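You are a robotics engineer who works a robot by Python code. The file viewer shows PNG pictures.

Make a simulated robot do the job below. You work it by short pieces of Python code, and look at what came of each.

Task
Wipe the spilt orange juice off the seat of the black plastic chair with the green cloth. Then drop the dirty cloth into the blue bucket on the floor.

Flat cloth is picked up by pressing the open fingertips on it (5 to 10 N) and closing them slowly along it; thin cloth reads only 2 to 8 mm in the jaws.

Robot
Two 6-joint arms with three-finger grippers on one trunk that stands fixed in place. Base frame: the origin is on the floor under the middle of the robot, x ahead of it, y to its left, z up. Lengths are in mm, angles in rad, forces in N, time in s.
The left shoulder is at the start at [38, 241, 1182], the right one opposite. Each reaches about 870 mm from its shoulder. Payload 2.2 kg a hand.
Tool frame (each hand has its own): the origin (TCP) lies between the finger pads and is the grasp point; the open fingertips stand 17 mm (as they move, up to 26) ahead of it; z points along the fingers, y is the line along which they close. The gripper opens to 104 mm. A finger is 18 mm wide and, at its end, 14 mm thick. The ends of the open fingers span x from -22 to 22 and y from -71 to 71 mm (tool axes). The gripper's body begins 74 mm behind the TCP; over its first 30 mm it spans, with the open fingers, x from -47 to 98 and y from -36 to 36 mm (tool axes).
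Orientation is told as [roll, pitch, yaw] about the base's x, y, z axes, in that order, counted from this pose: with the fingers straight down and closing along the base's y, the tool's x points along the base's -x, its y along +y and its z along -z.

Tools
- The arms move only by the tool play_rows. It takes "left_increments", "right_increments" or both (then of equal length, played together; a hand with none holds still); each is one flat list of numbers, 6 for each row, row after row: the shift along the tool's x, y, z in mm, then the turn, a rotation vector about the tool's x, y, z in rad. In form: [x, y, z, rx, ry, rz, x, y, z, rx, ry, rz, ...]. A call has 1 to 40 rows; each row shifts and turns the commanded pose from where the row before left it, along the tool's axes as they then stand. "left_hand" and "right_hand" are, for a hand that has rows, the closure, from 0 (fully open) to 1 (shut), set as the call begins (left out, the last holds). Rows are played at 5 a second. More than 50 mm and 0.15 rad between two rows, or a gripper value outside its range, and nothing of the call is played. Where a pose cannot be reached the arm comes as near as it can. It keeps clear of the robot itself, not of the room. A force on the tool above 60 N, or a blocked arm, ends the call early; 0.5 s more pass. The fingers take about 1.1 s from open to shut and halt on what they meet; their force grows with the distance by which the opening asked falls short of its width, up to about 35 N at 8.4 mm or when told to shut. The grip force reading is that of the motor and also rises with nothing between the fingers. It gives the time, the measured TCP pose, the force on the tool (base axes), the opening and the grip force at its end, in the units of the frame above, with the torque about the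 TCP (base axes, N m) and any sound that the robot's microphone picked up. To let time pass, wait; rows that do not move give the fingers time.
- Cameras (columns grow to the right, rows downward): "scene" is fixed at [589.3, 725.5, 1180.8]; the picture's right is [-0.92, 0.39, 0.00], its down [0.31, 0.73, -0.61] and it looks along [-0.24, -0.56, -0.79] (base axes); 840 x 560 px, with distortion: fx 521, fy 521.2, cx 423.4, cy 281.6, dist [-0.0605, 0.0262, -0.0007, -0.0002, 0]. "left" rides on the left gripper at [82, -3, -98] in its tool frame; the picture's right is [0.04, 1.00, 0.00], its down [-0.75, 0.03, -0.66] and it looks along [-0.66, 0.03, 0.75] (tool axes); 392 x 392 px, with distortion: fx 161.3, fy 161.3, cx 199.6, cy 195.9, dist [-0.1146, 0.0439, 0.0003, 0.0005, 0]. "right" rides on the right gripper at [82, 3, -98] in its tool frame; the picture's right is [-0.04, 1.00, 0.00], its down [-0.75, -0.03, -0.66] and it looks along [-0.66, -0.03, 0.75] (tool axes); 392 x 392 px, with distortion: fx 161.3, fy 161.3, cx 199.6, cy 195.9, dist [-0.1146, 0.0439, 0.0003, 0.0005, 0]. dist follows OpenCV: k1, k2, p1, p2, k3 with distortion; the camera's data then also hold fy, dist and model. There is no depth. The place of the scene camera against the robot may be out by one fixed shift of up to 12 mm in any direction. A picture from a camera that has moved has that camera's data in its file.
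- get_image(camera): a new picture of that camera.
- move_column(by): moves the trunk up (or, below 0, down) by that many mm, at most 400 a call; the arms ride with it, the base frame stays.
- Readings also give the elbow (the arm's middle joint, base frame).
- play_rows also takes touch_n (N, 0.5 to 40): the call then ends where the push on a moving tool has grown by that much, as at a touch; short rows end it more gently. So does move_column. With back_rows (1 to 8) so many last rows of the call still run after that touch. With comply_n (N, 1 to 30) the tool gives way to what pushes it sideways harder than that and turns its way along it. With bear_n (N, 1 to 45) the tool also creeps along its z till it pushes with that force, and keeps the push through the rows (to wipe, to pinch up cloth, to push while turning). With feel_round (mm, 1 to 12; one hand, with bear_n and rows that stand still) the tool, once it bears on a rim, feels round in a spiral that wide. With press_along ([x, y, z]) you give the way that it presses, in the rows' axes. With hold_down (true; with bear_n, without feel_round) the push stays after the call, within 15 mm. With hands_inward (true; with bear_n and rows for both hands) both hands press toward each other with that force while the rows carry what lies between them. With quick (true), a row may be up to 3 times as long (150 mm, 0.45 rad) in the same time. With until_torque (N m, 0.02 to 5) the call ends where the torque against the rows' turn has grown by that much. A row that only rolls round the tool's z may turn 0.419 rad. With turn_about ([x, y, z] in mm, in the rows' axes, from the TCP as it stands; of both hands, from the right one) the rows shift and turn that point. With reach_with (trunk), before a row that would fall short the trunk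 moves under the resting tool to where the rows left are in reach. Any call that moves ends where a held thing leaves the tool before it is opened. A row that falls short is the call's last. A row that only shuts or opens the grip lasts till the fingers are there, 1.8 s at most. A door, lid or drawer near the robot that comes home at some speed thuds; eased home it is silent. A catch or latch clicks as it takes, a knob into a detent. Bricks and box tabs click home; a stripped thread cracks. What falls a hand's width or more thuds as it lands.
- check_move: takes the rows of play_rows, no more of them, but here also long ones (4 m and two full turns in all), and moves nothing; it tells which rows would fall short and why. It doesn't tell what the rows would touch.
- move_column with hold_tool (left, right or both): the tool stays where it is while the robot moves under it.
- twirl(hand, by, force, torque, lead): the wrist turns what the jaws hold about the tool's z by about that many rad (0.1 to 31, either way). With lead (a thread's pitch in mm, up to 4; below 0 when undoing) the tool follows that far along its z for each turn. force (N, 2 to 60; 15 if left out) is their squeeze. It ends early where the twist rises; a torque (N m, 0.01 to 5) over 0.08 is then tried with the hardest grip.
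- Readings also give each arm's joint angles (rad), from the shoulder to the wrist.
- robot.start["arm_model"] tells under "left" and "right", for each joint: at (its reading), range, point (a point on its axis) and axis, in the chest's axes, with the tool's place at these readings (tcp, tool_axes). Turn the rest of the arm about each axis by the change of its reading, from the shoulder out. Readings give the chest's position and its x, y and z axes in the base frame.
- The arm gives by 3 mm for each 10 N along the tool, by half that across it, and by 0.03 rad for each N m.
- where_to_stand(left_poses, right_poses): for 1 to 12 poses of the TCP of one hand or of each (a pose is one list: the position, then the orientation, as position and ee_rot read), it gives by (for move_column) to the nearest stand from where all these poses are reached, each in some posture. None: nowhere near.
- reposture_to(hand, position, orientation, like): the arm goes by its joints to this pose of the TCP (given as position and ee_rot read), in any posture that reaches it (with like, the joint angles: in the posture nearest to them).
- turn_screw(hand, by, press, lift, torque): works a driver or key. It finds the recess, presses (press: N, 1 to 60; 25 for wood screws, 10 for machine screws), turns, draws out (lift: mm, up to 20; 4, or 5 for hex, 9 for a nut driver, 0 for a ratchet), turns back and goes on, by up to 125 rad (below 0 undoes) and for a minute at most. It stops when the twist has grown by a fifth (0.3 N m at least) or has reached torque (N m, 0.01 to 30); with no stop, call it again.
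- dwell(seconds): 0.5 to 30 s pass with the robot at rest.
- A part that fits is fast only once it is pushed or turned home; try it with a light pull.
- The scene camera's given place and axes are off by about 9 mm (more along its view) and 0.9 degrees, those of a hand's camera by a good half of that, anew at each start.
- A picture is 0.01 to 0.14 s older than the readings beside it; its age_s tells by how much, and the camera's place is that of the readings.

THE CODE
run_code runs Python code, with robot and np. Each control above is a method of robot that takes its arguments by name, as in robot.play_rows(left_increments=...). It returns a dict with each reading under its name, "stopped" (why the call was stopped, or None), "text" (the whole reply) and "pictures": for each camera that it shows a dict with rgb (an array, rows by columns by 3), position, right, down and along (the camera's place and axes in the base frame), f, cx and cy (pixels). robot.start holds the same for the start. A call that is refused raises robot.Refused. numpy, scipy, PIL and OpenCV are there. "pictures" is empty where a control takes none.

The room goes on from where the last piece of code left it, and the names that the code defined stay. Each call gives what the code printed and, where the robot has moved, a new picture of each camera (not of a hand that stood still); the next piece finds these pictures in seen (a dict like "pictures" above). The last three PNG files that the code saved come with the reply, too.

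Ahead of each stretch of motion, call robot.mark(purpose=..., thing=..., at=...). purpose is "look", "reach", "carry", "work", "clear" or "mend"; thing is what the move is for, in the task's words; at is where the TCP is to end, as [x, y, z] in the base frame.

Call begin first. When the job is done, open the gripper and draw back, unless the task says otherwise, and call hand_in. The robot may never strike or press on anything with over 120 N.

Request:
begin()

```text
The code runs in /workdir/runs/start0.
clock: 0.0
left_position: [368.7, 427.3, 735.3]
left_ee_rot: [0.0, -0.001, 0.0]
left_ft_force: [-0.6, -0.2, 0.7]
left_ft_torque: [0.01, -0.01, 0.01]
left_width: 104.0
left_gripper_force: 0.0
left_joint angles: [0.007, 0.714, 0.0, 1.852, 0.723, -1.721, 0.185]
left_elbow: [53.4, 464.7, 922.4]
right_position: [296.5, -241.4, 724.3]
right_ee_rot: [0.0, 0.0, -0.002]
right_ft_force: [-0.5, -0.5, 0.6]
right_ft_torque: [0.04, 0.01, 0.02]
right_width: 104.3
right_gripper_force: 0.1
right_joint angles: [-0.15, 0.0, 0.0, 2.192, 0.0, -1.974, 0.0]
right_elbow: [-7.0, -239.0, 835.8]
trunk travel left (down, up): [-375.0, 367.0]
chest position: [18.5, -0.5, 1183.3]
chest axes: [[0.9976, 0.0, -0.0686], [0.0, 1.0, -0.0001], [0.0686, 0.0001, 0.9976]]
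at 0 s; pictures: scene, right, left
```

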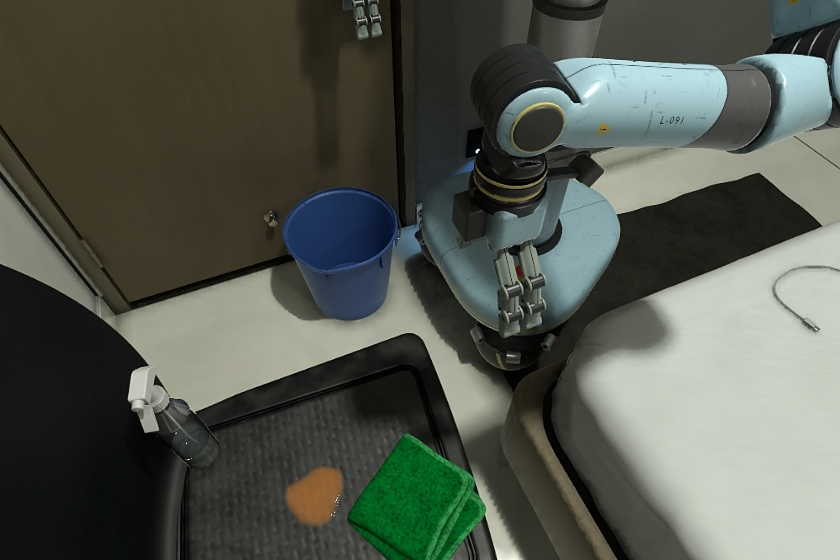

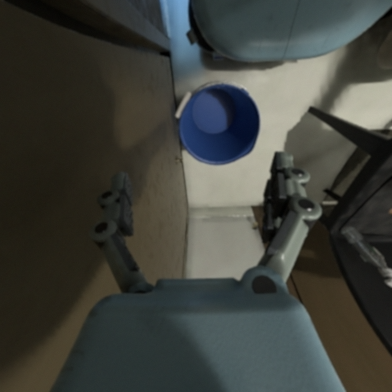

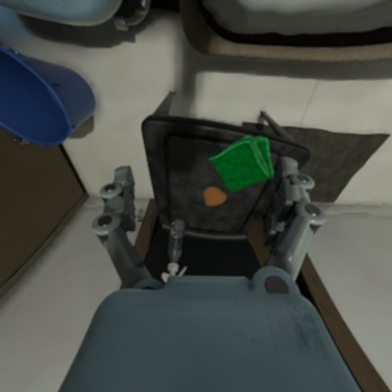

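```python
from PIL import Image
import cv2
S=robot.start
print(S.keys())
for k,p in S['pictures'].items():
    print(k,{a:b for a,b in p.items() if a!='rgb'})
print(S['arm_model'])
P0=S['pictures']
Image.fromarray(P0['scene']['rgb']).resize((1680,1120),Image.LANCZOS).save('s0.png')
Image.fromarray(P0['left']['rgb']).resize((1176,1176),Image.LANCZOS).save('l0.png')
Image.fromarray(P0['right']['rgb']).resize((1176,1176),Image.LANCZOS).save('r0.png')
```

```text
dict_keys(['stopped', 'text', 'clock', 'left_position', 'left_ee_rot', 'left_ft_force', 'left_ft_torque', 'left_width', 'left_gripper_force', 'left_joint angles', 'left_elbow', 'right_position', 'right_ee_rot', 'right_ft_force', 'right_ft_torque', 'right_width', 'right_gripper_force', 'right_joint angles', 'right_elbow', 'trunk travel left (down, up)', 'chest position', 'chest axes', 'pictures', 'arm_model'])
scene {'position': array([ 589.3,  725.5, 1180.8]), 'right': array([-0.9217,  0.3878,  0.    ]), 'down': array([ 0.3076,  0.7312, -0.6089]), 'along': array([-0.2361, -0.5612, -0.7932]), 'f': 521.0, 'cx': 423.4, 'cy': 281.6, 'fy': 521.2, 'dist': array([-0.0605,  0.0262, -0.0007, -0.0002,  0.    ]), 'model': 'radial', 'age_s': 0.106}
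right {'position': array([ 217.1, -237.6,  822.1]), 'right': array([ 0.0404,  0.9992, -0.0011]), 'down': array([ 0.7538, -0.0297,  0.6565]), 'along': array([ 0.6559, -0.0274, -0.7544]), 'f': 161.3, 'cx': 199.6, 'cy': 195.9, 'fy': 161.3, 'dist': array([-0.1146,  0.0439,  0.0003,  0.0005,  0.    ]), 'model': 'radial', 'age_s': 0.096}
left {'position': array([286.2, 424.2, 830.4]), 'right': array([-4.060e-02,  9.992e-01, -9.000e-04]), 'down': array([0.754 , 0.0311, 0.6561]), 'along': array([ 0.6556,  0.026 , -0.7547]), 'f': 161.3, 'cx': 199.6, 'cy': 195.9, 'fy': 161.3, 'dist': array([-0.1146,  0.0439,  0.0003,  0.0005,  0.    ]), 'model': 'radial', 'age_s': 0.088}
{'left': {'at': [0.00785, 0.71401, 0.0, 1.85092, 0.72239, -1.72177, 0.18413], 'range': [[-1.15192, 2.96706], [-0.40143, 2.56563], [0.0, 0.0], [0.03491, 2.51327], [-2.86234, 2.86234], [-2.00713, 2.00713], [-3.00197, 3.00197]], 'point': [[19.7, 170.1, 0.3], [19.7, 241.0, 0.3], [20.3, 308.5, -77.5], [52.2, 465.8, -258.8], [158.1, 466.6, -258.9], [364.7, 427.6, -212.2], [368.5, 427.6, -267.1]], 'axis': [[0.0, -1.0, -0.0001], [1.0, 0.0, 0.008], [0.0, 0.0, 0.0], [0.0053, -0.7557, -0.6549], [-0.9593, 0.1811, -0.2167], [-0.1827, -0.9831, -0.0128], [-0.0687, -0.0002, 0.9976]], 'slides': [False, False, False, False, False, False, False], 'tcp': [379.3, 427.6, -423.9], 'tool_axes': [[-0.9976, 0.0001, -0.0687], [0.0001, 1.0, 0.0002], [0.0687, 0.0002, -0.9976]]}, 'right': {'at': [-0.14957, 0.0, 0.0, 2.19144, 0.0, -1.97344, 0.0], 'range': [[-1.15192, 2.96706], [-0.40143, 2.56563], [0.0, 0.0], [0.03491, 2.51327], [-2.86234, 2.86234], [-2.00713, 2.00713], [-3.00197, 3.00197]], 'point': [[19.7, -170.4, 0.2], [19.7, -241.3, 0.2], [4.4, -241.3, -101.6], [-1.2, -241.3, -343.7], [102.9, -241.3, -324.8], [294.8, -241.3, -227.0], [298.6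, -241.3, -281.8]], 'axis': [[0.0, -1.0, -0.0001], [-0.9889, 0.0, 0.1487], [0.0, 0.0, 0.0], [0.0, -1.0, -0.0001], [0.891, 0.0, 0.454], [0.0, -1.0, 0.0], [0.0687, 0.0, -0.9976]], 'slides': [False, False, False, False, False, False, False], 'tcp': [309.4, -241.3, -438.6], 'tool_axes': [[-0.9976, 0.0001, -0.0687], [0.0001, 1.0, 0.0], [0.0687, 0.0, -0.9976]]}}
at 0 s; pictures: s0.png, l0.png, r0.png
```

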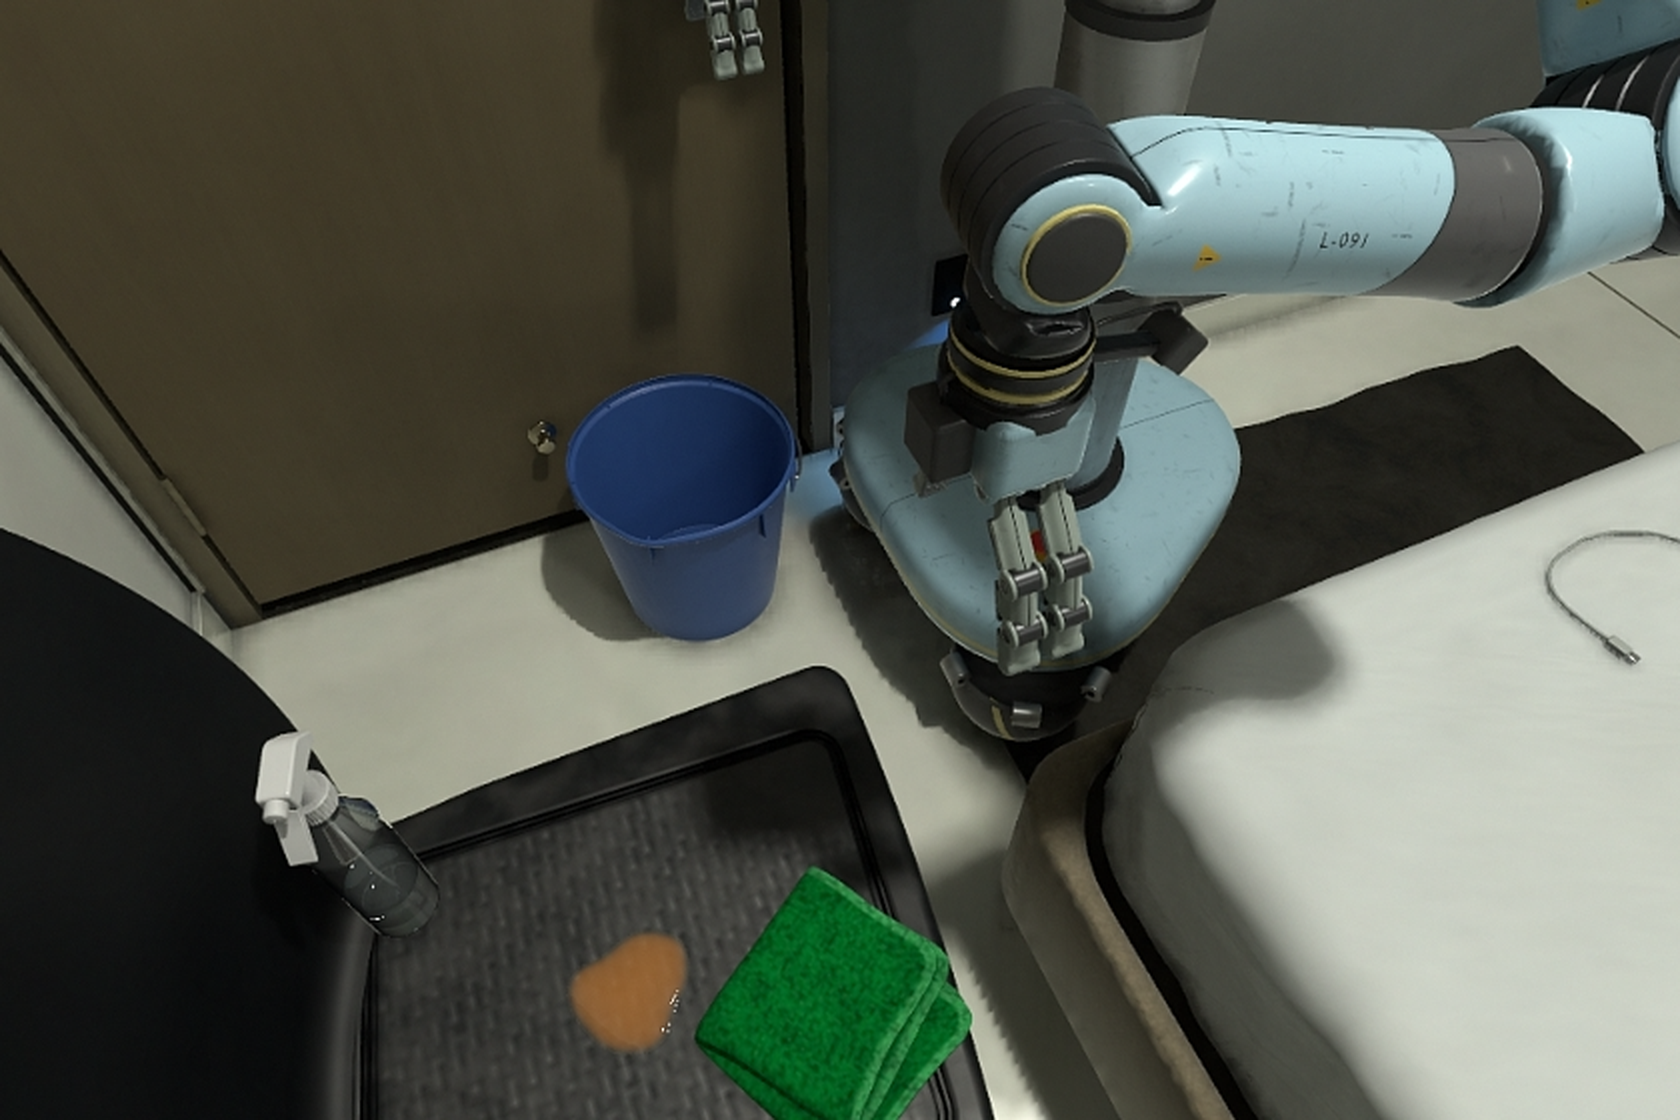

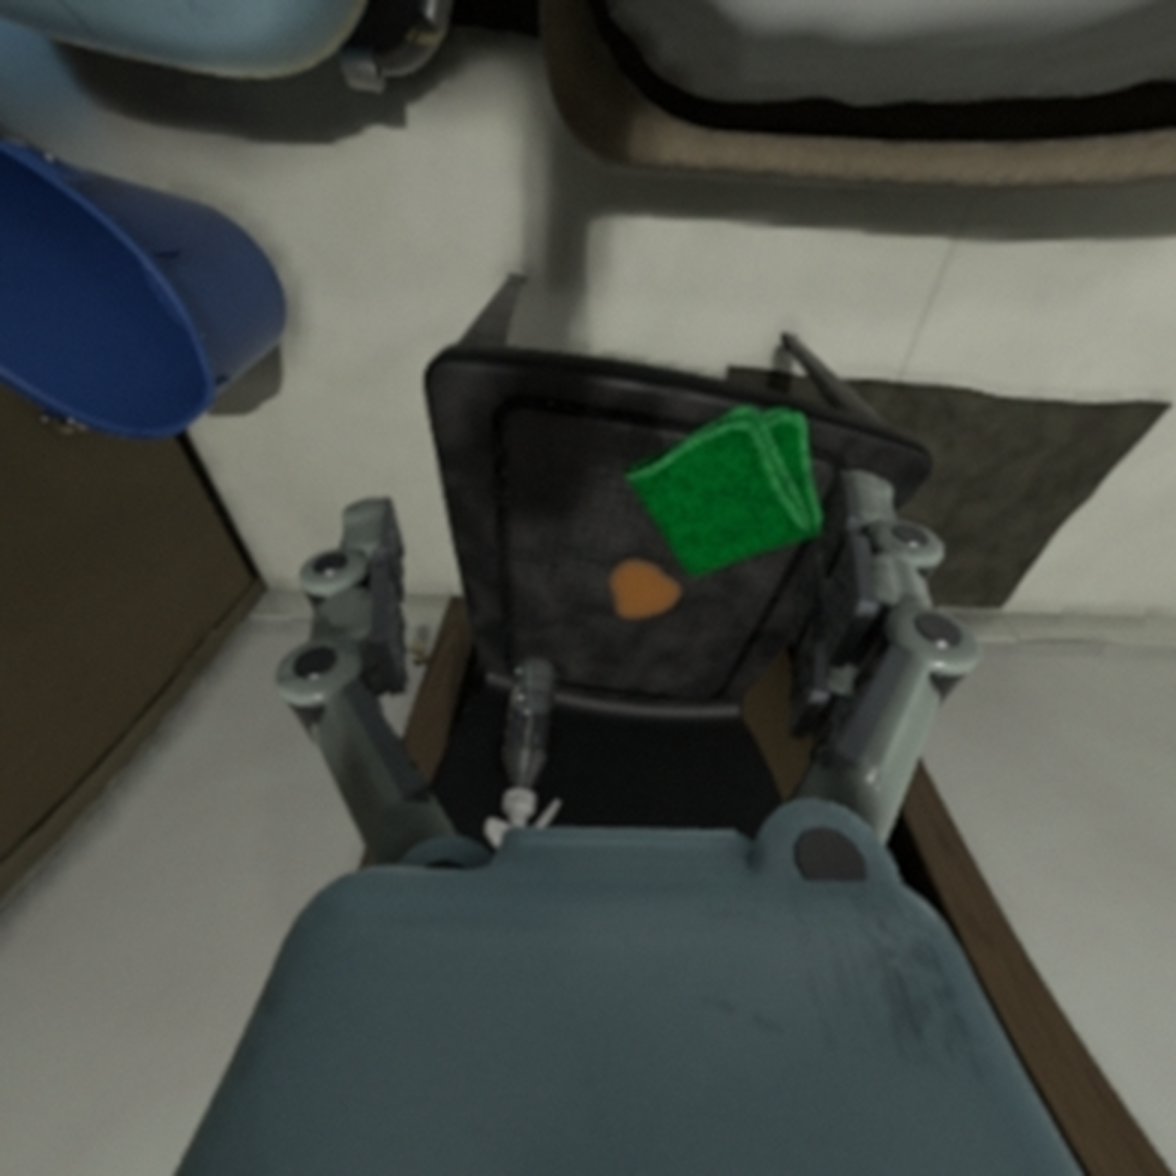

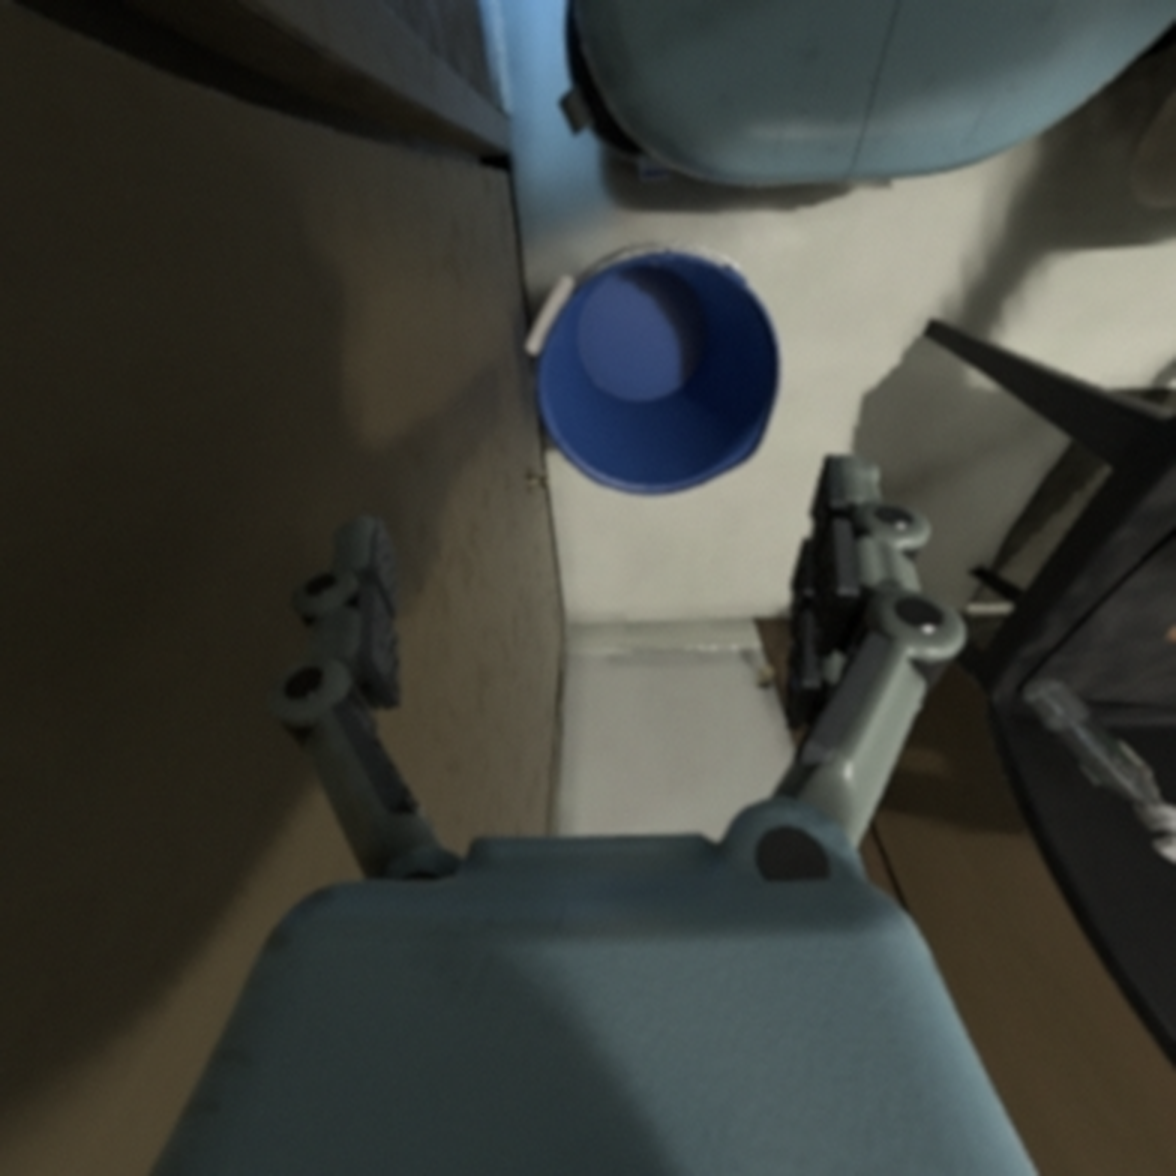

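```python
def ray(p,u,v):
    K=np.array([[p['f'],0,p['cx']],[0,p['fy'],p['cy']],[0,0,1.]])
    x=cv2.undistortPointsIter(np.array([[[u,v]]],float),K,np.array(p['dist']),None,None,(3,100,1e-9))[0,0]
    d=np.array(p['right'])*x[0]+np.array(p['down'])*x[1]+np.array(p['along'])
    return np.array(p['position']),d/np.linalg.norm(d)
def onz(p,u,v,z):
    o,d=ray(p,u,v); return o+d*(z-o[2])/d[2]
def tri(*obs):
    A=np.zeros((3,3));b=np.zeros(3);R=[]
    for p,u,v in obs:
        o,d=ray(p,u,v);M=np.eye(3)-np.outer(d,d);A+=M;b+=M@o;R.append((o,M))
    X=np.linalg.solve(A,b)
    return X.round(1),[round(float(np.linalg.norm(M@(X-o))),1) for o,M in R]
def proj(p,X):
    X=np.atleast_2d(np.array(X,float))-p['position']
    c=np.stack([X@p['right'],X@p['down'],X@p['along']],1)
    K=np.array([[p['f'],0,p['cx']],[0,p['fy'],p['cy']],[0,0,1.]])
    return cv2.projectPoints(c,np.zeros(3),np.zeros(3),K,np.array(p['dist']))[0][:,0]
s,l,r=P0['scene'],P0['left'],P0['right']
def T(a,b): return tri((s,a[0]/2-.25,a[1]/2-.25),(l,b[0]/3-.33,b[1]/3-.33))
print('cloth c1',T((812,868),(627,477)))
print('cloth c2',T((696,1039),(693,576)))
print('cloth c3',T((970,1015),(803,411)))
print('cloth c4',T((945,955),(745,408)))
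print('spill',T((632,992),(643,590)))
print('chair corner',T((835,668),(433,357)))
print('bottle base',T((400,905),(535,672)))
print('bottle neck',T((318,795),(519,802)))
print('bottle neck r',tri((s,318/2,795/2),(l,519/3,802/3),(r,1160/3,820/3)))
for z in (230,250,270,290):
    print(z)
    for p,sc,pts in ((s,2,[(568,465),(690,375),(797,445),(660,545),(600,405),(760,395),(760,510),(595,520)]),(r,3,[(538,380),(660,250),(780,370),(650,495),(575,465),(745,285),(580,285)]),(l,3,[(0,140),(100,215),(180,310),(213,390),(150,438),(50,410)])):
        Q=np.array([onz(p,u/sc,v/sc,z)[:2] for u,v in pts])
        A=np.c_[2*Q,np.ones(len(Q))];x=np.linalg.lstsq(A,(Q**2).sum(1),rcond=None)[0]
        rad=np.sqrt(x[2]+x[0]**2+x[1]**2)
        print('  ',x[:2].round(),round(rad),np.std(np.linalg.norm(Q-x[:2],axis=1)).round(1))
Image.fromarray(s['rgb'][400:560,260:520]).resize((1560,960),Image.LANCZOS).save('s0.png')
Image.fromarray(l['rgb'][110:250,130:320]).resize((1520,1120),Image.LANCZOS).save('l0.png')
```

```text
cloth c1 (array([498.7, 453.3, 433.6]), [4.9, 4.9])
cloth c2 (array([615.6, 533.9, 429.8]), [4.9, 4.9])
cloth c3 (array([432.8, 594.8, 432.9]), [10.0, 10.0])
cloth c4 (array([432.6, 548.2, 427.9]), [6.6, 6.6])
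spill (array([648.5, 483.6, 417.6]), [5.0, 5.0])
chair corner (array([408.3, 278.3, 394.5]), [6.0, 6.0])
bottle base (array([793.1, 356.5, 421.4]), [2.1, 2.1])
bottle neck (array([780. , 358.6, 605.7]), [1.4, 1.4])
bottle neck r (array([773.4, 363.4, 610.6]), [5.2, 2.3, 4.8])
230
   [ 431. -188.] 143 2.5
   [ 416. -174.] 146 1.0
   [ 418. -194.] 145 4.3
250
   [ 434. -168.] 140 2.4
   [ 409. -176.] 141 1.0
   [ 413. -174.] 141 4.1
270
   [ 437. -149.] 137 2.4
   [ 403. -178.] 136 1.0
   [ 409. -153.] 136 4.0
290
   [ 441. -130.] 134 2.3
   [ 396. -180.] 132 0.9
   [ 405. -133.] 131 3.8
at 0 s; pictures: s0.png, l0.png
```

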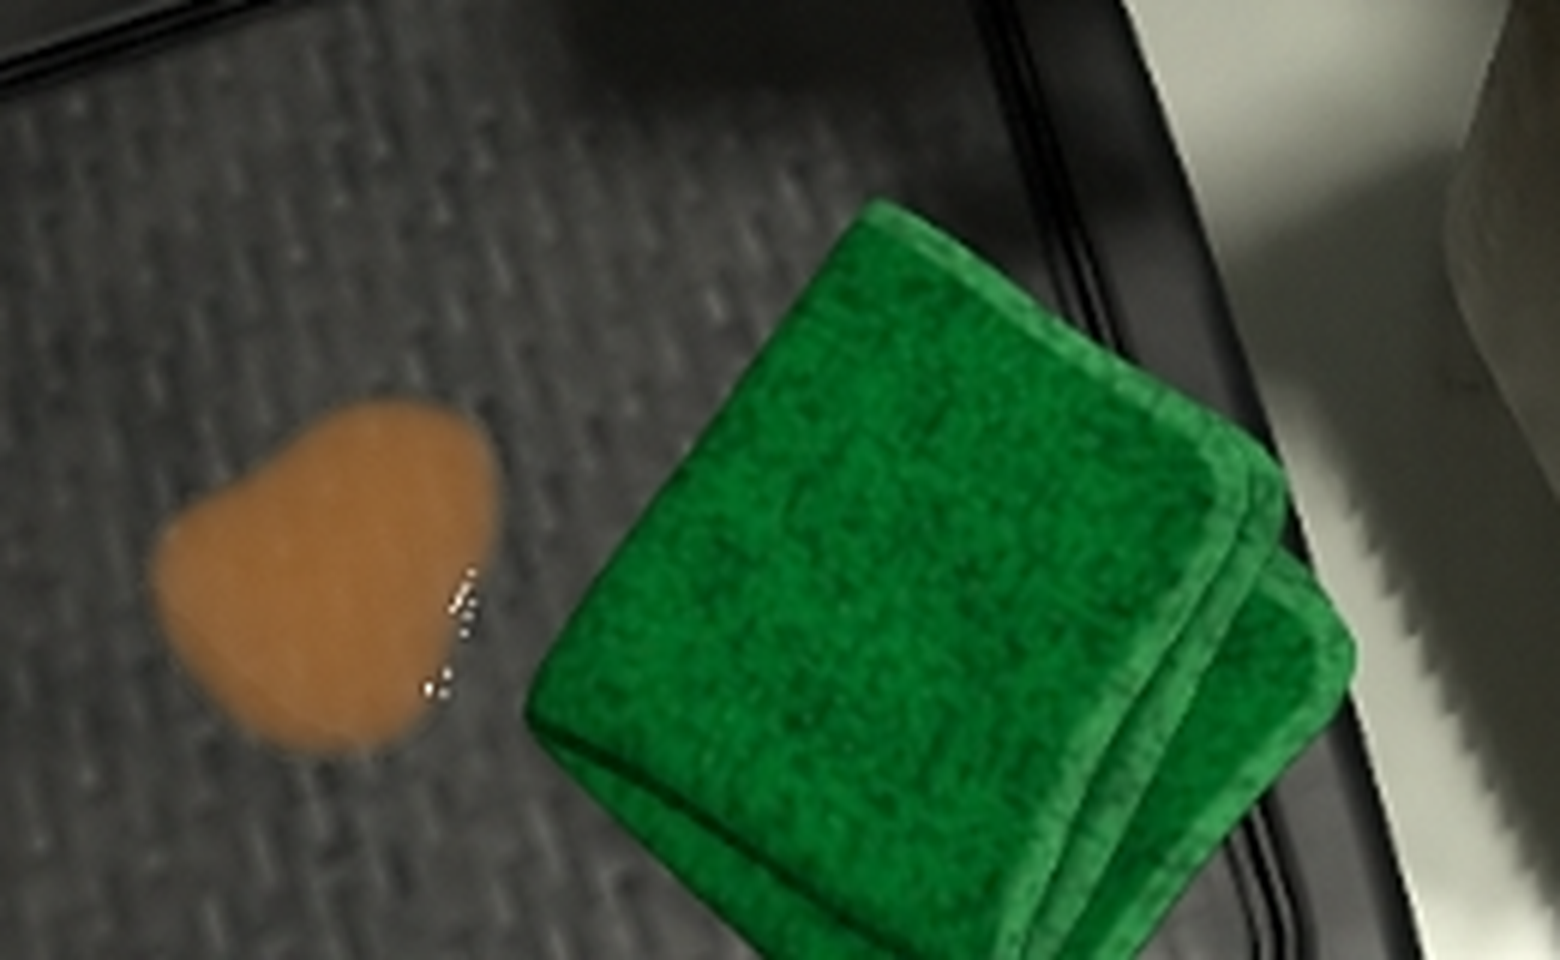

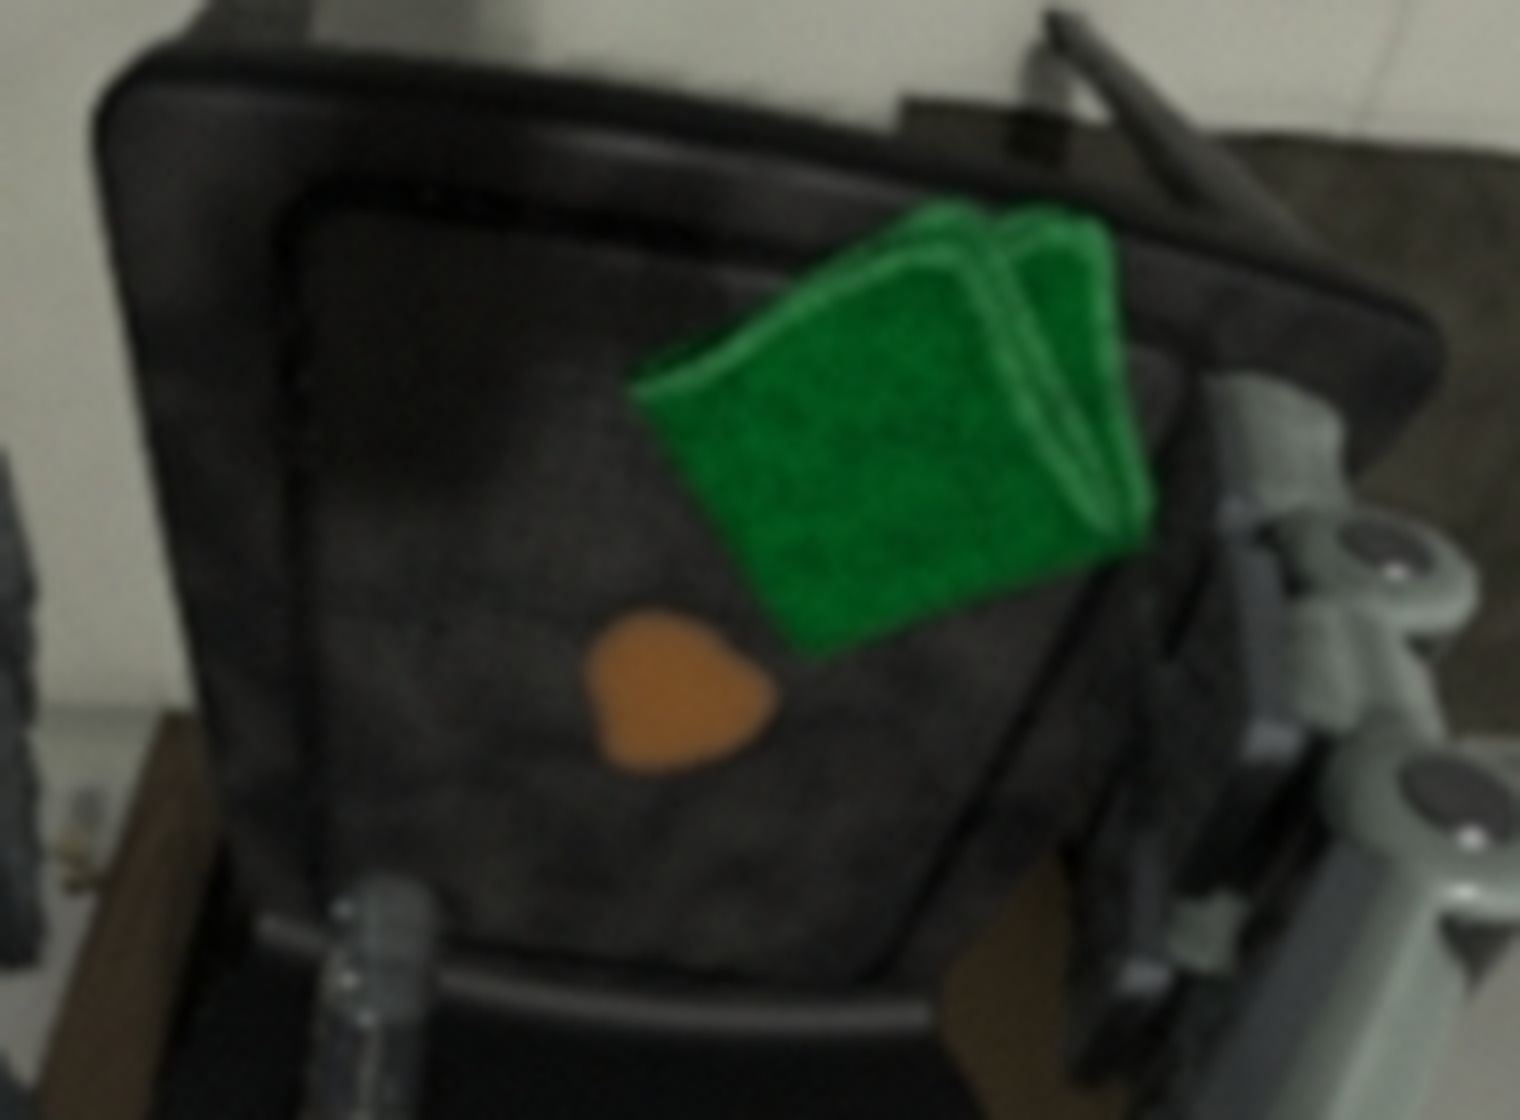

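```python
def topview(p,z,x0=350,x1=900,y0=220,y1=770,sc=2,gain=1.0):
    xs=np.arange(x1,x0,-1/sc);ys=np.arange(y1,y0,-1/sc)
    X,Y=np.meshgrid(xs,ys,indexing='ij')
    W=np.stack([X,Y,np.full_like(X,z)],-1).reshape(-1,3)-p['position']
    a=W@p['along'];x=W@p['right']/a;y=W@p['down']/a
    k1,k2,p1,p2,k3=p['dist'];r2=x*x+y*y;f=1+k1*r2+k2*r2*r2
    u=(x*f+2*p1*x*y+p2*(r2+2*x*x))*p['f']+p['cx'];v=(y*f+p1*(r2+2*y*y)+2*p2*x*y)*p['fy']+p['cy']
    u[a<=0]=-1
    im=cv2.remap(p['rgb'],u.reshape(X.shape).astype('f4'),v.reshape(X.shape).astype('f4'),cv2.INTER_CUBIC)
    im=np.clip(im*gain,0,255).astype('u1')
    for gx in range(int(np.ceil(x0/50))*50,x1,50):
        rr=int((x1-gx)*sc);cv2.putText(im,str(gx),(2,rr),0,0.5,(255,255,0),1)
        for gy in range(int(np.ceil(y0/50))*50,y1,50):
            cc=int((y1-gy)*sc);cv2.drawMarker(im,(cc,rr),(255,255,0),0,6)
    for gy in range(int(np.ceil(y0/50))*50,y1,50):
        cv2.putText(im,str(gy),(int((y1-gy)*sc)-14,14),0,0.5,(255,255,0),1)
    return im
Image.fromarray(np.hstack([topview(s,424,sc=1.6,gain=1.5),topview(l,424,sc=1.6,gain=2)])).save('top.png')
print(robot.where_to_stand(left_poses=[[520,560,435,0,0,0],[700,480,435,0,0,0],[650,430,435,0,0,0]]))
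print(robot.where_to_stand(left_poses=[[520,560,435,0,0,0.6],[700,480,435,0,0,0.6],[650,430,435,0,0,0.6]]))
for z in (400,450,500,550,600):
  for y in (-175,-140):
    print(z,y,robot.where_to_stand(left_poses=[[412,y,z,0,0,0]])['text'])
```

```text
{'stopped': None, 'text': 'by: None', 'by': None, 'pictures': {}}
{'stopped': None, 'text': 'by: None', 'by': None, 'pictures': {}}
400 -175 by: None
400 -140 by: None
450 -175 by: None
450 -140 by: None
500 -175 by: None
500 -140 by: None
550 -175 by: None
550 -140 by: None
600 -175 by: None
600 -140 by: None
at 0 s; pictures: scene, top.png
```

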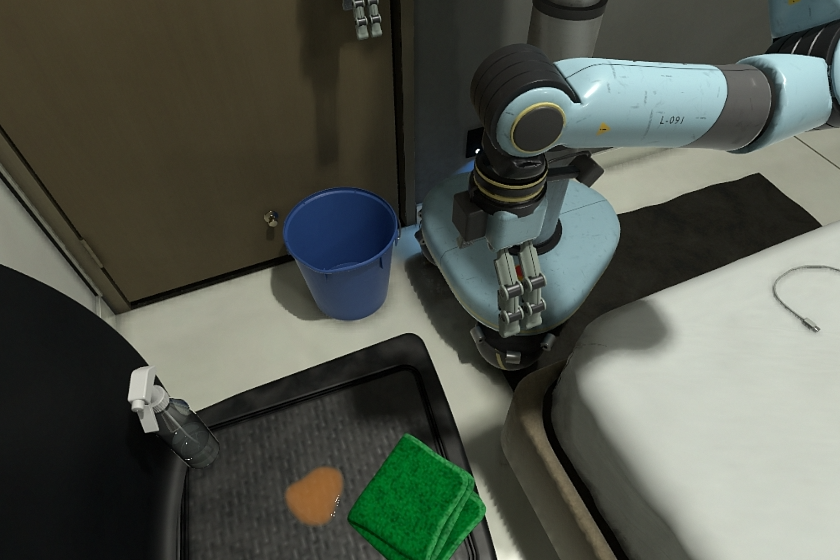

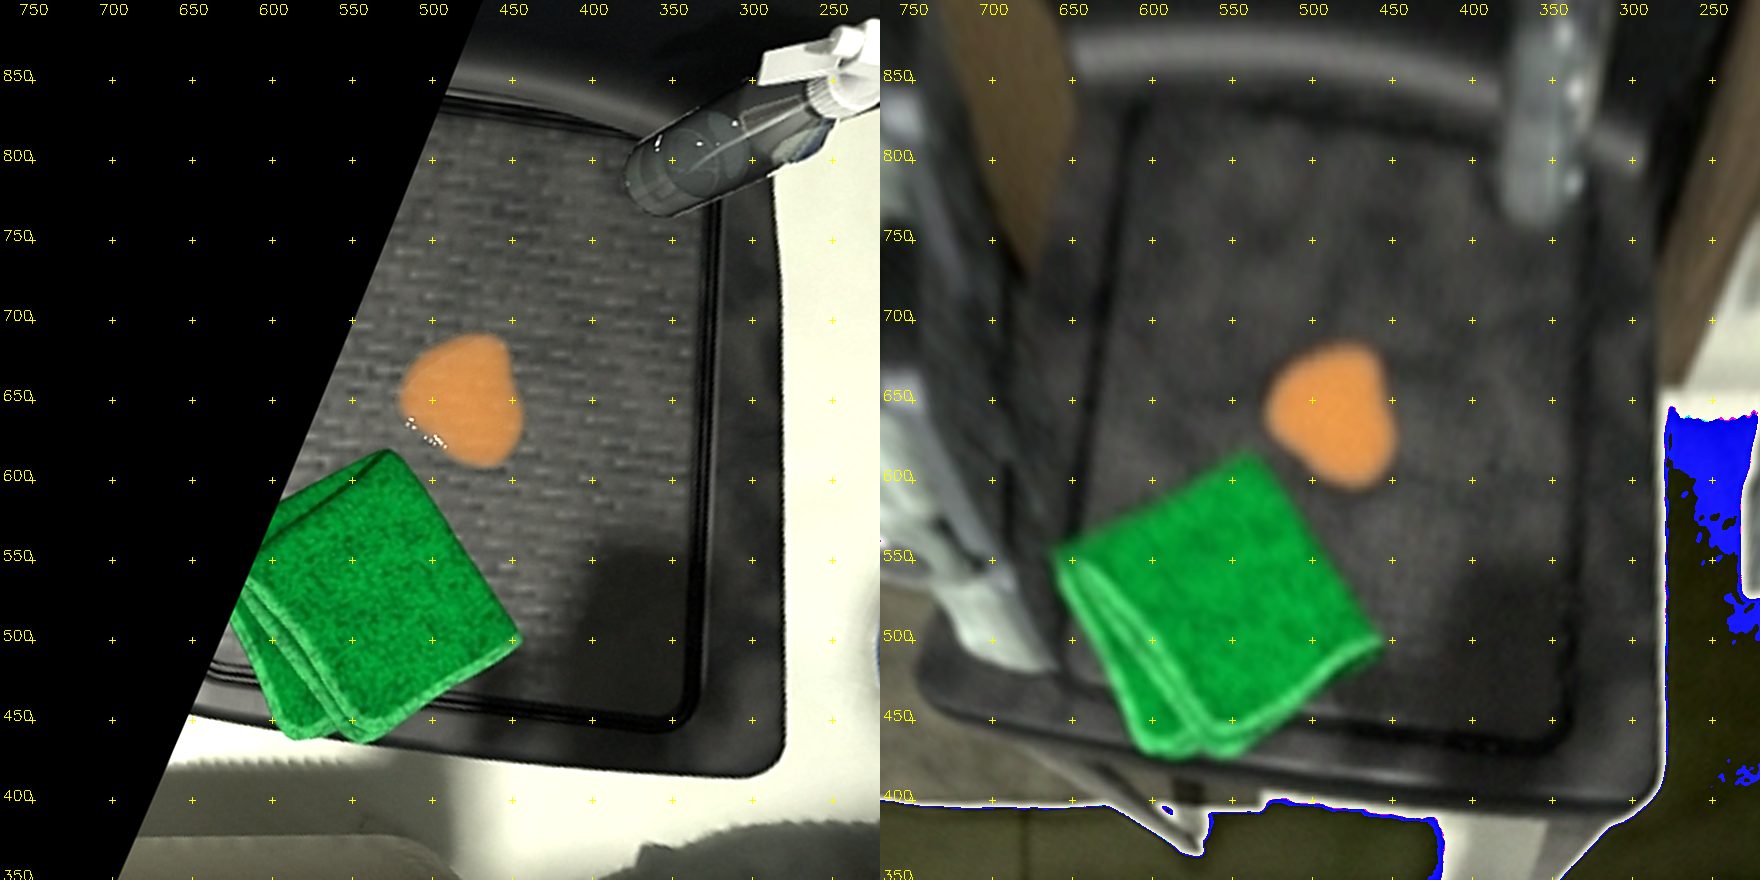

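```python
from scipy.spatial.transform import Rotation as Ro
from scipy.optimize import least_squares
R0=np.diag([-1.,1,-1])
def Rof(rpy): return Ro.from_euler('xyz',rpy).as_matrix()@R0
def rpyof(R): return Ro.from_matrix(R@R0.T).as_euler('xyz')
AM=S['arm_model']
def fk(q,side='left',allp=False):
    m=AM[side];R=np.eye(3);t=np.zeros(3);pts=[]
    for i in range(7):
        a=np.array(m['axis'][i]);p=np.array(m['point'][i]);pts.append(R@p+t)
        if np.linalg.norm(a)<.5: continue
        Ri=Ro.from_rotvec(a/np.linalg.norm(a)*(q[i]-m['at'][i])).as_matrix()
        t=R@(p-Ri@p)+t;R=R@Ri
    P=R@np.array(m['tcp'])+t;Rt=R@np.array(m['tool_axes']).T
    return (P,Rt,pts) if allp else (P,Rt)
CP=np.array(S['chest position']);CA=np.array(S['chest axes']).T
P,Rt=fk(S['left_joint angles']);print(CA@P+CP,rpyof(CA@Rt))
def ws(*poses,side='left'):
    return robot.where_to_stand(**{side+'_poses':[list(map(float,p)) for p in poses]})['by']
for pos in ([525,548,440],[600,485,440],[645,483,440],[690,483,440],[720,483,440]):
    print(pos,[ws(pos+[0,pt,0.3]) for pt in (0,-0.1,-0.2,-0.3,-0.45)])
for z in (400,500):
    print(z,[ws([412,-165,z,rl,0,0]) for rl in (-0.4,-0.6,-0.8,-1.0,-1.2)])
```

```text
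[367.69211026 426.66709461 734.33156605] [-6.91083766e-04 -7.12047476e-04 -2.98824786e-05]
[525, 548, 440] [-300.0, -300.0, -300.0, -300.0, -300.0]
[600, 485, 440] [-300.0, -300.0, -300.0, -300.0, -300.0]
[645, 483, 440] [-300.0, -300.0, -300.0, -300.0, -300.0]
[690, 483, 440] [None, None, -300.0, -300.0, -300.0]
[720, 483, 440] [None, None, None, None, -300.0]
400 [None, None, None, None, None]
500 [None, None, None, None, None]
at 0 s; pictures: scene
```

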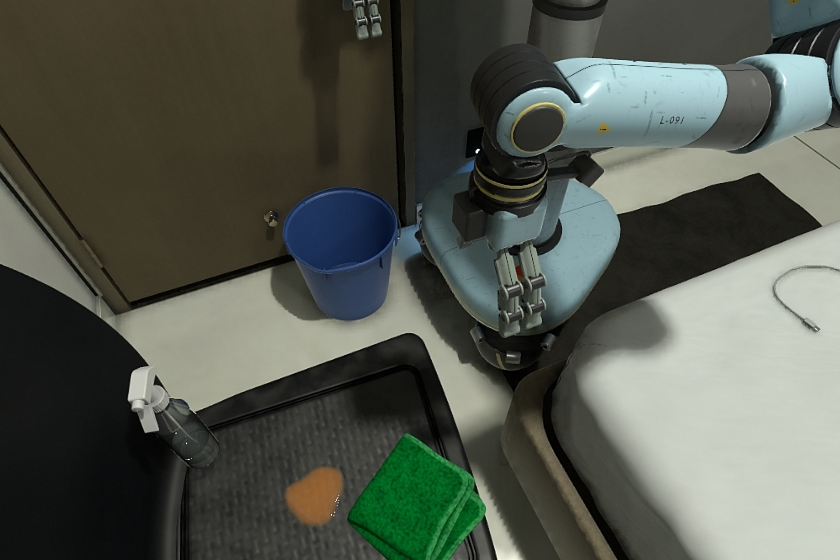

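```python
import time
t=time.time()
for z in (400,520):
  for y in (0,-50,-100,-140,-175):
    print(z,y,[ws([412,y,z,rl,0,0]) for rl in (0,-0.4,-0.8,-1.2,-1.5)])
print(time.time()-t)
idx=[0,1,3,4,5,6]
def ik(pos,R,cp,ca,side='left',q0=None,axis_only=False):
    m=AM[side];rg=np.array(m['range'])[idx]
    q0=np.array(m['at'] if q0 is None else q0)
    def f(x):
        q=np.zeros(7);q[idx]=x;P,Rt=fk(q,side)
        e=(ca@Rt)[:,2]-R[:,2] if axis_only else Ro.from_matrix(R.T@ca@Rt).as_rotvec()
        return np.r_[ca@P+cp-pos,200*e]
    o=least_squares(f,np.clip(q0[idx],rg[:,0]+1e-3,rg[:,1]-1e-3),bounds=(rg[:,0],rg[:,1]))
    q=np.zeros(7);q[idx]=o.x
    return q,np.linalg.norm(o.fun)
# wrist y for elbow bends at the limit of the 2nd joint
for e in (0.035,0.2,0.4,0.6,0.8,1.0,1.3,1.6):
    P,Rt,pts=fk([0,-0.4,0,e,0,0,0],allp=True);print(e,pts[5].round(),np.hypot(pts[5][0]-19.7,pts[5][2]).round())
```

```text
400 0 [None, None, None, -300.0, -300.0]
400 -50 [None, None, None, None, None]
400 -100 [None, None, None, None, None]
400 -140 [None, None, None, None, None]
400 -175 [None, None, None, None, None]
520 0 [None, None, None, -200.0, -300.0]
520 -50 [None, None, None, None, None]
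520 -100 [None, None, None, None, None]
520 -140 [None, None, None, None, None]
520 -175 [None, None, None, None, None]
5.841400384902954
0.035 [  31.  -16. -608.] 609.0
0.2 [  83.  -16. -607.] 611.0
0.4 [ 146.  -11. -595.] 609.0
0.6 [ 204.   -1. -572.] 601.0
0.8 [ 256.   13. -539.] 589.0
1.0 [ 300.   31. -497.] 571.0
1.3 [ 347.   63. -421.] 533.0
1.6 [ 368.   99. -335.] 483.0
at 0 s; pictures: scene
```

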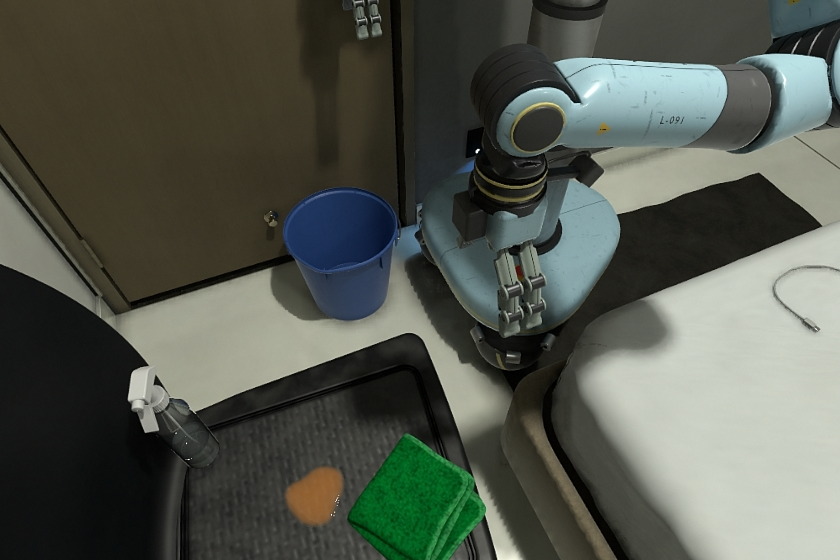

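```python
def rows_between(P0_,R0_,P1,R1,n):
    rv=Ro.from_matrix(R0_.T@R1).as_rotvec();out=[];R=R0_
    for i in range(n):
        d=R.T@(np.array(P1,float)-P0_)/n
        out+=list(d)+list(rv/n);R=R@Ro.from_rotvec(rv/n).as_matrix()
    return [float(v) for v in out]
PL=np.array(S['left_position']);RL=Rof(S['left_ee_rot'])
for pos,rpy in (([412,0,700],[-1.3,0,0]),([412,-50,680],[-1.3,0,0]),([412,-100,680],[-1.3,0,0]),([412,-150,680],[-1.3,0,0]),([550,-150,850],[-1.3,0,0]),([550,-100,850],[-1.3,0,0])):
    q,e=ik(np.array(pos),Rof(rpy),CP,CA);print(pos,q.round(2),round(e,1))
    print(robot.check_move(left_increments=rows_between(PL,RL,pos,Rof(rpy),20))['text'])
```

```text
[412, 0, 700] [ 0.18 -0.08  0.    1.27  1.23 -1.5  -0.17] 0.0
every row is in reach
[412, -50, 680] [ 0.21 -0.17  0.    1.15  1.15 -1.43 -0.25] 0.0
left hand would fall short: row 20 (row 20: the arm would meet the robot's body; short by 16.0 mm and 0.052 rad; the last pose is in reach with the trunk moved by 50.0 mm; with reach_with the robot looks for a place from which the rows are in reach)
[412, -100, 680] [ 0.23 -0.27  0.    1.08  1.07 -1.37 -0.27] 0.0
left hand would fall short: row 17, 18, 19, 20 (row 17: the arm would meet the robot's body; short by 12.0 mm and 0.035 rad; no clear posture reaches the last pose from here; with reach_with the robot looks for a place from which the rows are in reach)
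[412, -150, 680] [ 0.27 -0.35  0.    0.98  1.01 -1.29 -0.3 ] 0.0
left hand would fall short: row 15, 16, 17, 18, 19, 20 (row 15: the arm would meet the robot's body; short by 17.0 mm and 0.035 rad; no clear posture reaches the last pose from here; with reach_with the robot looks for a place from which the rows are in reach)
[550, -150, 850] [ 0.65 -0.35  0.    0.99  1.   -1.39  0.07] 0.0
left hand would fall short: row 16, 17, 18, 19, 20 (row 16: the arm would meet the robot's body; short by 24.0 mm and 0.052 rad; no clear posture reaches the last pose from here; with reach_with the robot looks for a place from which the rows are in reach)
[550, -100, 850] [ 0.61 -0.27  0.    1.08  1.06 -1.47  0.1 ] 0.0
left hand would fall short: row 19, 20 (row 19: the arm would meet the robot's body; short by 20.0 mm and 0.052 rad; the last pose is in reach with the trunk moved by 50.0 mm; with reach_with the robot looks for a place from which the rows are in reach)
at 0 s; pictures: scene
```

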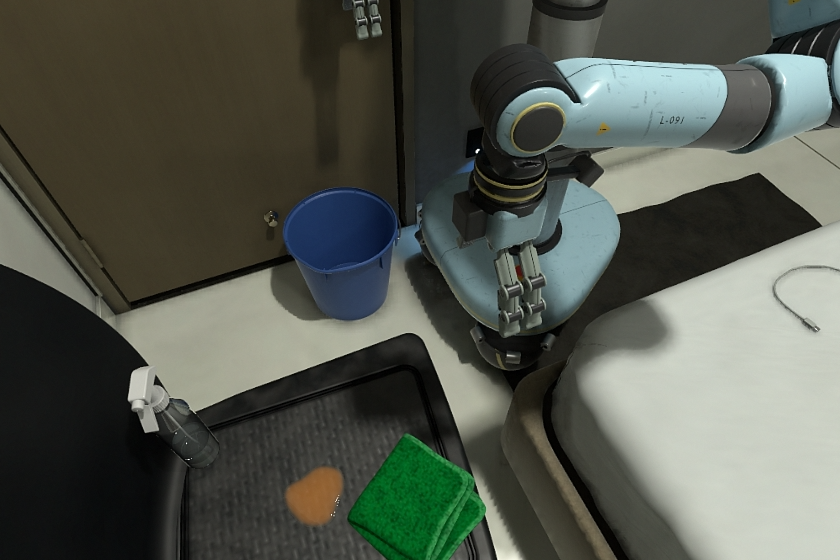

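```python
# bed edges: run about along y; intersect rays in the x-z plane
def show(p,pts,sc,zs):
    for z in zs:
        print('  z',z,[tuple(onz(p,u/sc,v/sc,z)[:2].round().astype(int).tolist()) for u,v in pts])
print('frame top outer, scene');show(s,[(1045,870),(1110,985),(1190,1115)],2,(250,300,350,400))
print('frame top outer, left');show(l,[(650,160),(850,175),(1100,182)],3,(250,300,350,400))
print('mattress foot, scene');show(s,[(1108,860),(1180,970),(1285,1115)],2,(300,350,400,450))
print('mattress silhouette, left');show(l,[(700,95),(850,105),(1100,98)],3,(300,350,400,450,500))
print('mattress top edge, scene');show(s,[(1165,770),(1260,900),(1420,1110)],2,(450,500,550,600))
print('mattress top edge, left');show(l,[(790,10),(900,35),(1100,15)],3,(450,500,550,600))
print('mattress far edge, scene');show(s,[(1190,640),(1280,600),(1670,450)],2,(450,500,550,600))
print('door base');show(s,[(265,612),(580,520)],2,(0,));show(r,[(562,620),(512,180)],3,(0,))
print('back top');show(s,[(0,530),(150,600),(260,690)],2,(600,700,800,850))
```

```text
frame top outer, scene
  z 250 [(282, 467), (281, 581), (274, 696)]
  z 300 [(298, 481), (297, 589), (291, 698)]
  z 350 [(315, 495), (314, 597), (308, 700)]
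  z 400 [(332, 509), (330, 604), (325, 701)]
frame top outer, left
  z 250 [(259, 470), (260, 662), (261, 898)]
  z 300 [(261, 466), (262, 641), (263, 857)]
  z 350 [(264, 462), (264, 621), (266, 816)]
  z 400 [(266, 458), (267, 600), (268, 775)]
mattress foot, scene
  z 300 [(243, 495), (237, 602), (224, 728)]
  z 350 [(263, 508), (257, 609), (244, 728)]
  z 400 [(282, 521), (277, 616), (265, 727)]
  z 450 [(302, 535), (297, 623), (286, 727)]
mattress silhouette, left
  z 300 [(220, 502), (221, 624), (220, 815)]
  z 350 [(226, 495), (227, 605), (227, 778)]
  z 400 [(233, 487), (233, 587), (233, 742)]
  z 450 [(239, 480), (240, 568), (239, 705)]
  z 500 [(245, 473), (246, 549), (245, 668)]
mattress top edge, scene
  z 450 [(223, 490), (217, 604), (204, 760)]
  z 500 [(248, 506), (242, 612), (230, 758)]
  z 550 [(273, 522), (268, 621), (257, 756)]
  z 600 [(298, 538), (293, 629), (283, 753)]
mattress top edge, left
  z 450 [(209, 521), (216, 583), (215, 679)]
  z 500 [(219, 509), (225, 562), (224, 646)]
  z 550 [(229, 496), (234, 541), (234, 612)]
  z 600 [(239, 483), (244, 520), (243, 579)]
mattress far edge, scene
  z 450 [(137, 396), (40, 392), (-439, 396)]
  z 500 [(168, 418), (78, 415), (-368, 419)]
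  z 550 [(199, 441), (115, 437), (-298, 441)]
  z 600 [(230, 463), (153, 460), (-228, 464)]
door base
  z 0 [(1023, -346), (571, -337)]
  z 0 [(1031, -360), (197, -355)]
back top
  z 600 [(984, 43), (878, 156), (810, 262)]
  z 700 [(916, 160), (828, 254), (772, 342)]
  z 800 [(848, 278), (779, 352), (734, 422)]
  z 850 [(814, 337), (754, 401), (715, 462)]
at 0 s; pictures: none, as the robot has not moved
```

```python
print('nozzle',onz(s,275/2,812/2,645).round(),'trigger',T((300,862),(558,800)))
import re
def wrist_pose(q1,q2,e,cp,ca,R):
    P,Rt,pts=fk([q1,q2,0,e,0,0,0],allp=True);W=ca@pts[5]+cp
    return W+R[:,2]*212.2
Rh=Rof([-1.45,0,0])
for q1,e in ((0.4,0.3),(0.6,0.3),(0.8,0.3),(1.0,0.3),(1.2,0.3)):
    rows=[];Pp=wrist_pose(q1,0,e,CP,CA,Rh)
    mid=np.array([430,250,780.])
    rows=rows_between(PL,RL,mid,Rof([-0.8,0,0]),6)+rows_between(mid,Rof([-0.8,0,0]),Pp,Rh,10)
    L=[]
    for q2 in np.arange(-0.02,-0.401,-0.02):
        Pn=wrist_pose(q1,q2,e,CP,CA,Rh);rows+=rows_between(Pp,Rh,Pn,Rh,1);Pp=Pn;L.append((round(q2,2),Pn.round()))
    tx=robot.check_move(left_increments=rows)['text']
    m=re.search(r'row (\d+)',tx)
    print(q1,e,L[int(m.group(1))-17] if m else None,tx[-260:])
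```

```text
nozzle [791. 384. 645.] trigger (array([796.6, 396. , 596.4]), [4.2, 4.2])
0.4 0.3 (np.float64(-0.18), array([338., -87., 578.])) short: row 25, 26, 27, 28, 29, 30, 31, 32, 33, 34, 35, 36 (row 25: the arm would meet the robot's body; short by 7.0 mm and 0.0 rad; no clear posture reaches the last pose from here; with reach_with the robot looks for a place from which the rows are in reach)
0.6 0.3 (np.float64(-0.24), array([ 442., -126.,  656.]))  would fall short: row 28, 29, 30, 31, 32, 33, 34, 35, 36 (row 28: the arm would meet the robot's body; short by 7.0 mm and 0.0 rad; no clear posture reaches the last pose from here; with reach_with the robot looks for a place from which the rows are in reach)
0.8 0.3 (np.float64(-0.28), array([ 529., -151.,  752.])) eft hand would fall short: row 30, 31, 32, 33, 34, 35, 36 (row 30: the arm would meet the robot's body; short by 3.0 mm and 0.0 rad; no clear posture reaches the last pose from here; with reach_with the robot looks for a place from which the rows are in reach)
1.0 0.3 (np.float64(-0.32), array([ 594., -176.,  862.])) left hand would fall short: row 32, 33, 34, 35, 36 (row 32: the arm would meet the robot's body; short by 3.0 mm and 0.0 rad; no clear posture reaches the last pose from here; with reach_with the robot looks for a place from which the rows are in reach)
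1.2 0.3 (np.float64(-0.36), array([ 633., -201.,  982.])) left hand would fall short: row 34, 35, 36 (row 34: the arm would meet the robot's body; short by 9.0 mm and 0.0 rad; no clear posture reaches the last pose from here; with reach_with the robot looks for a place from which the rows are in reach)
at 0 s; pictures: scene
```

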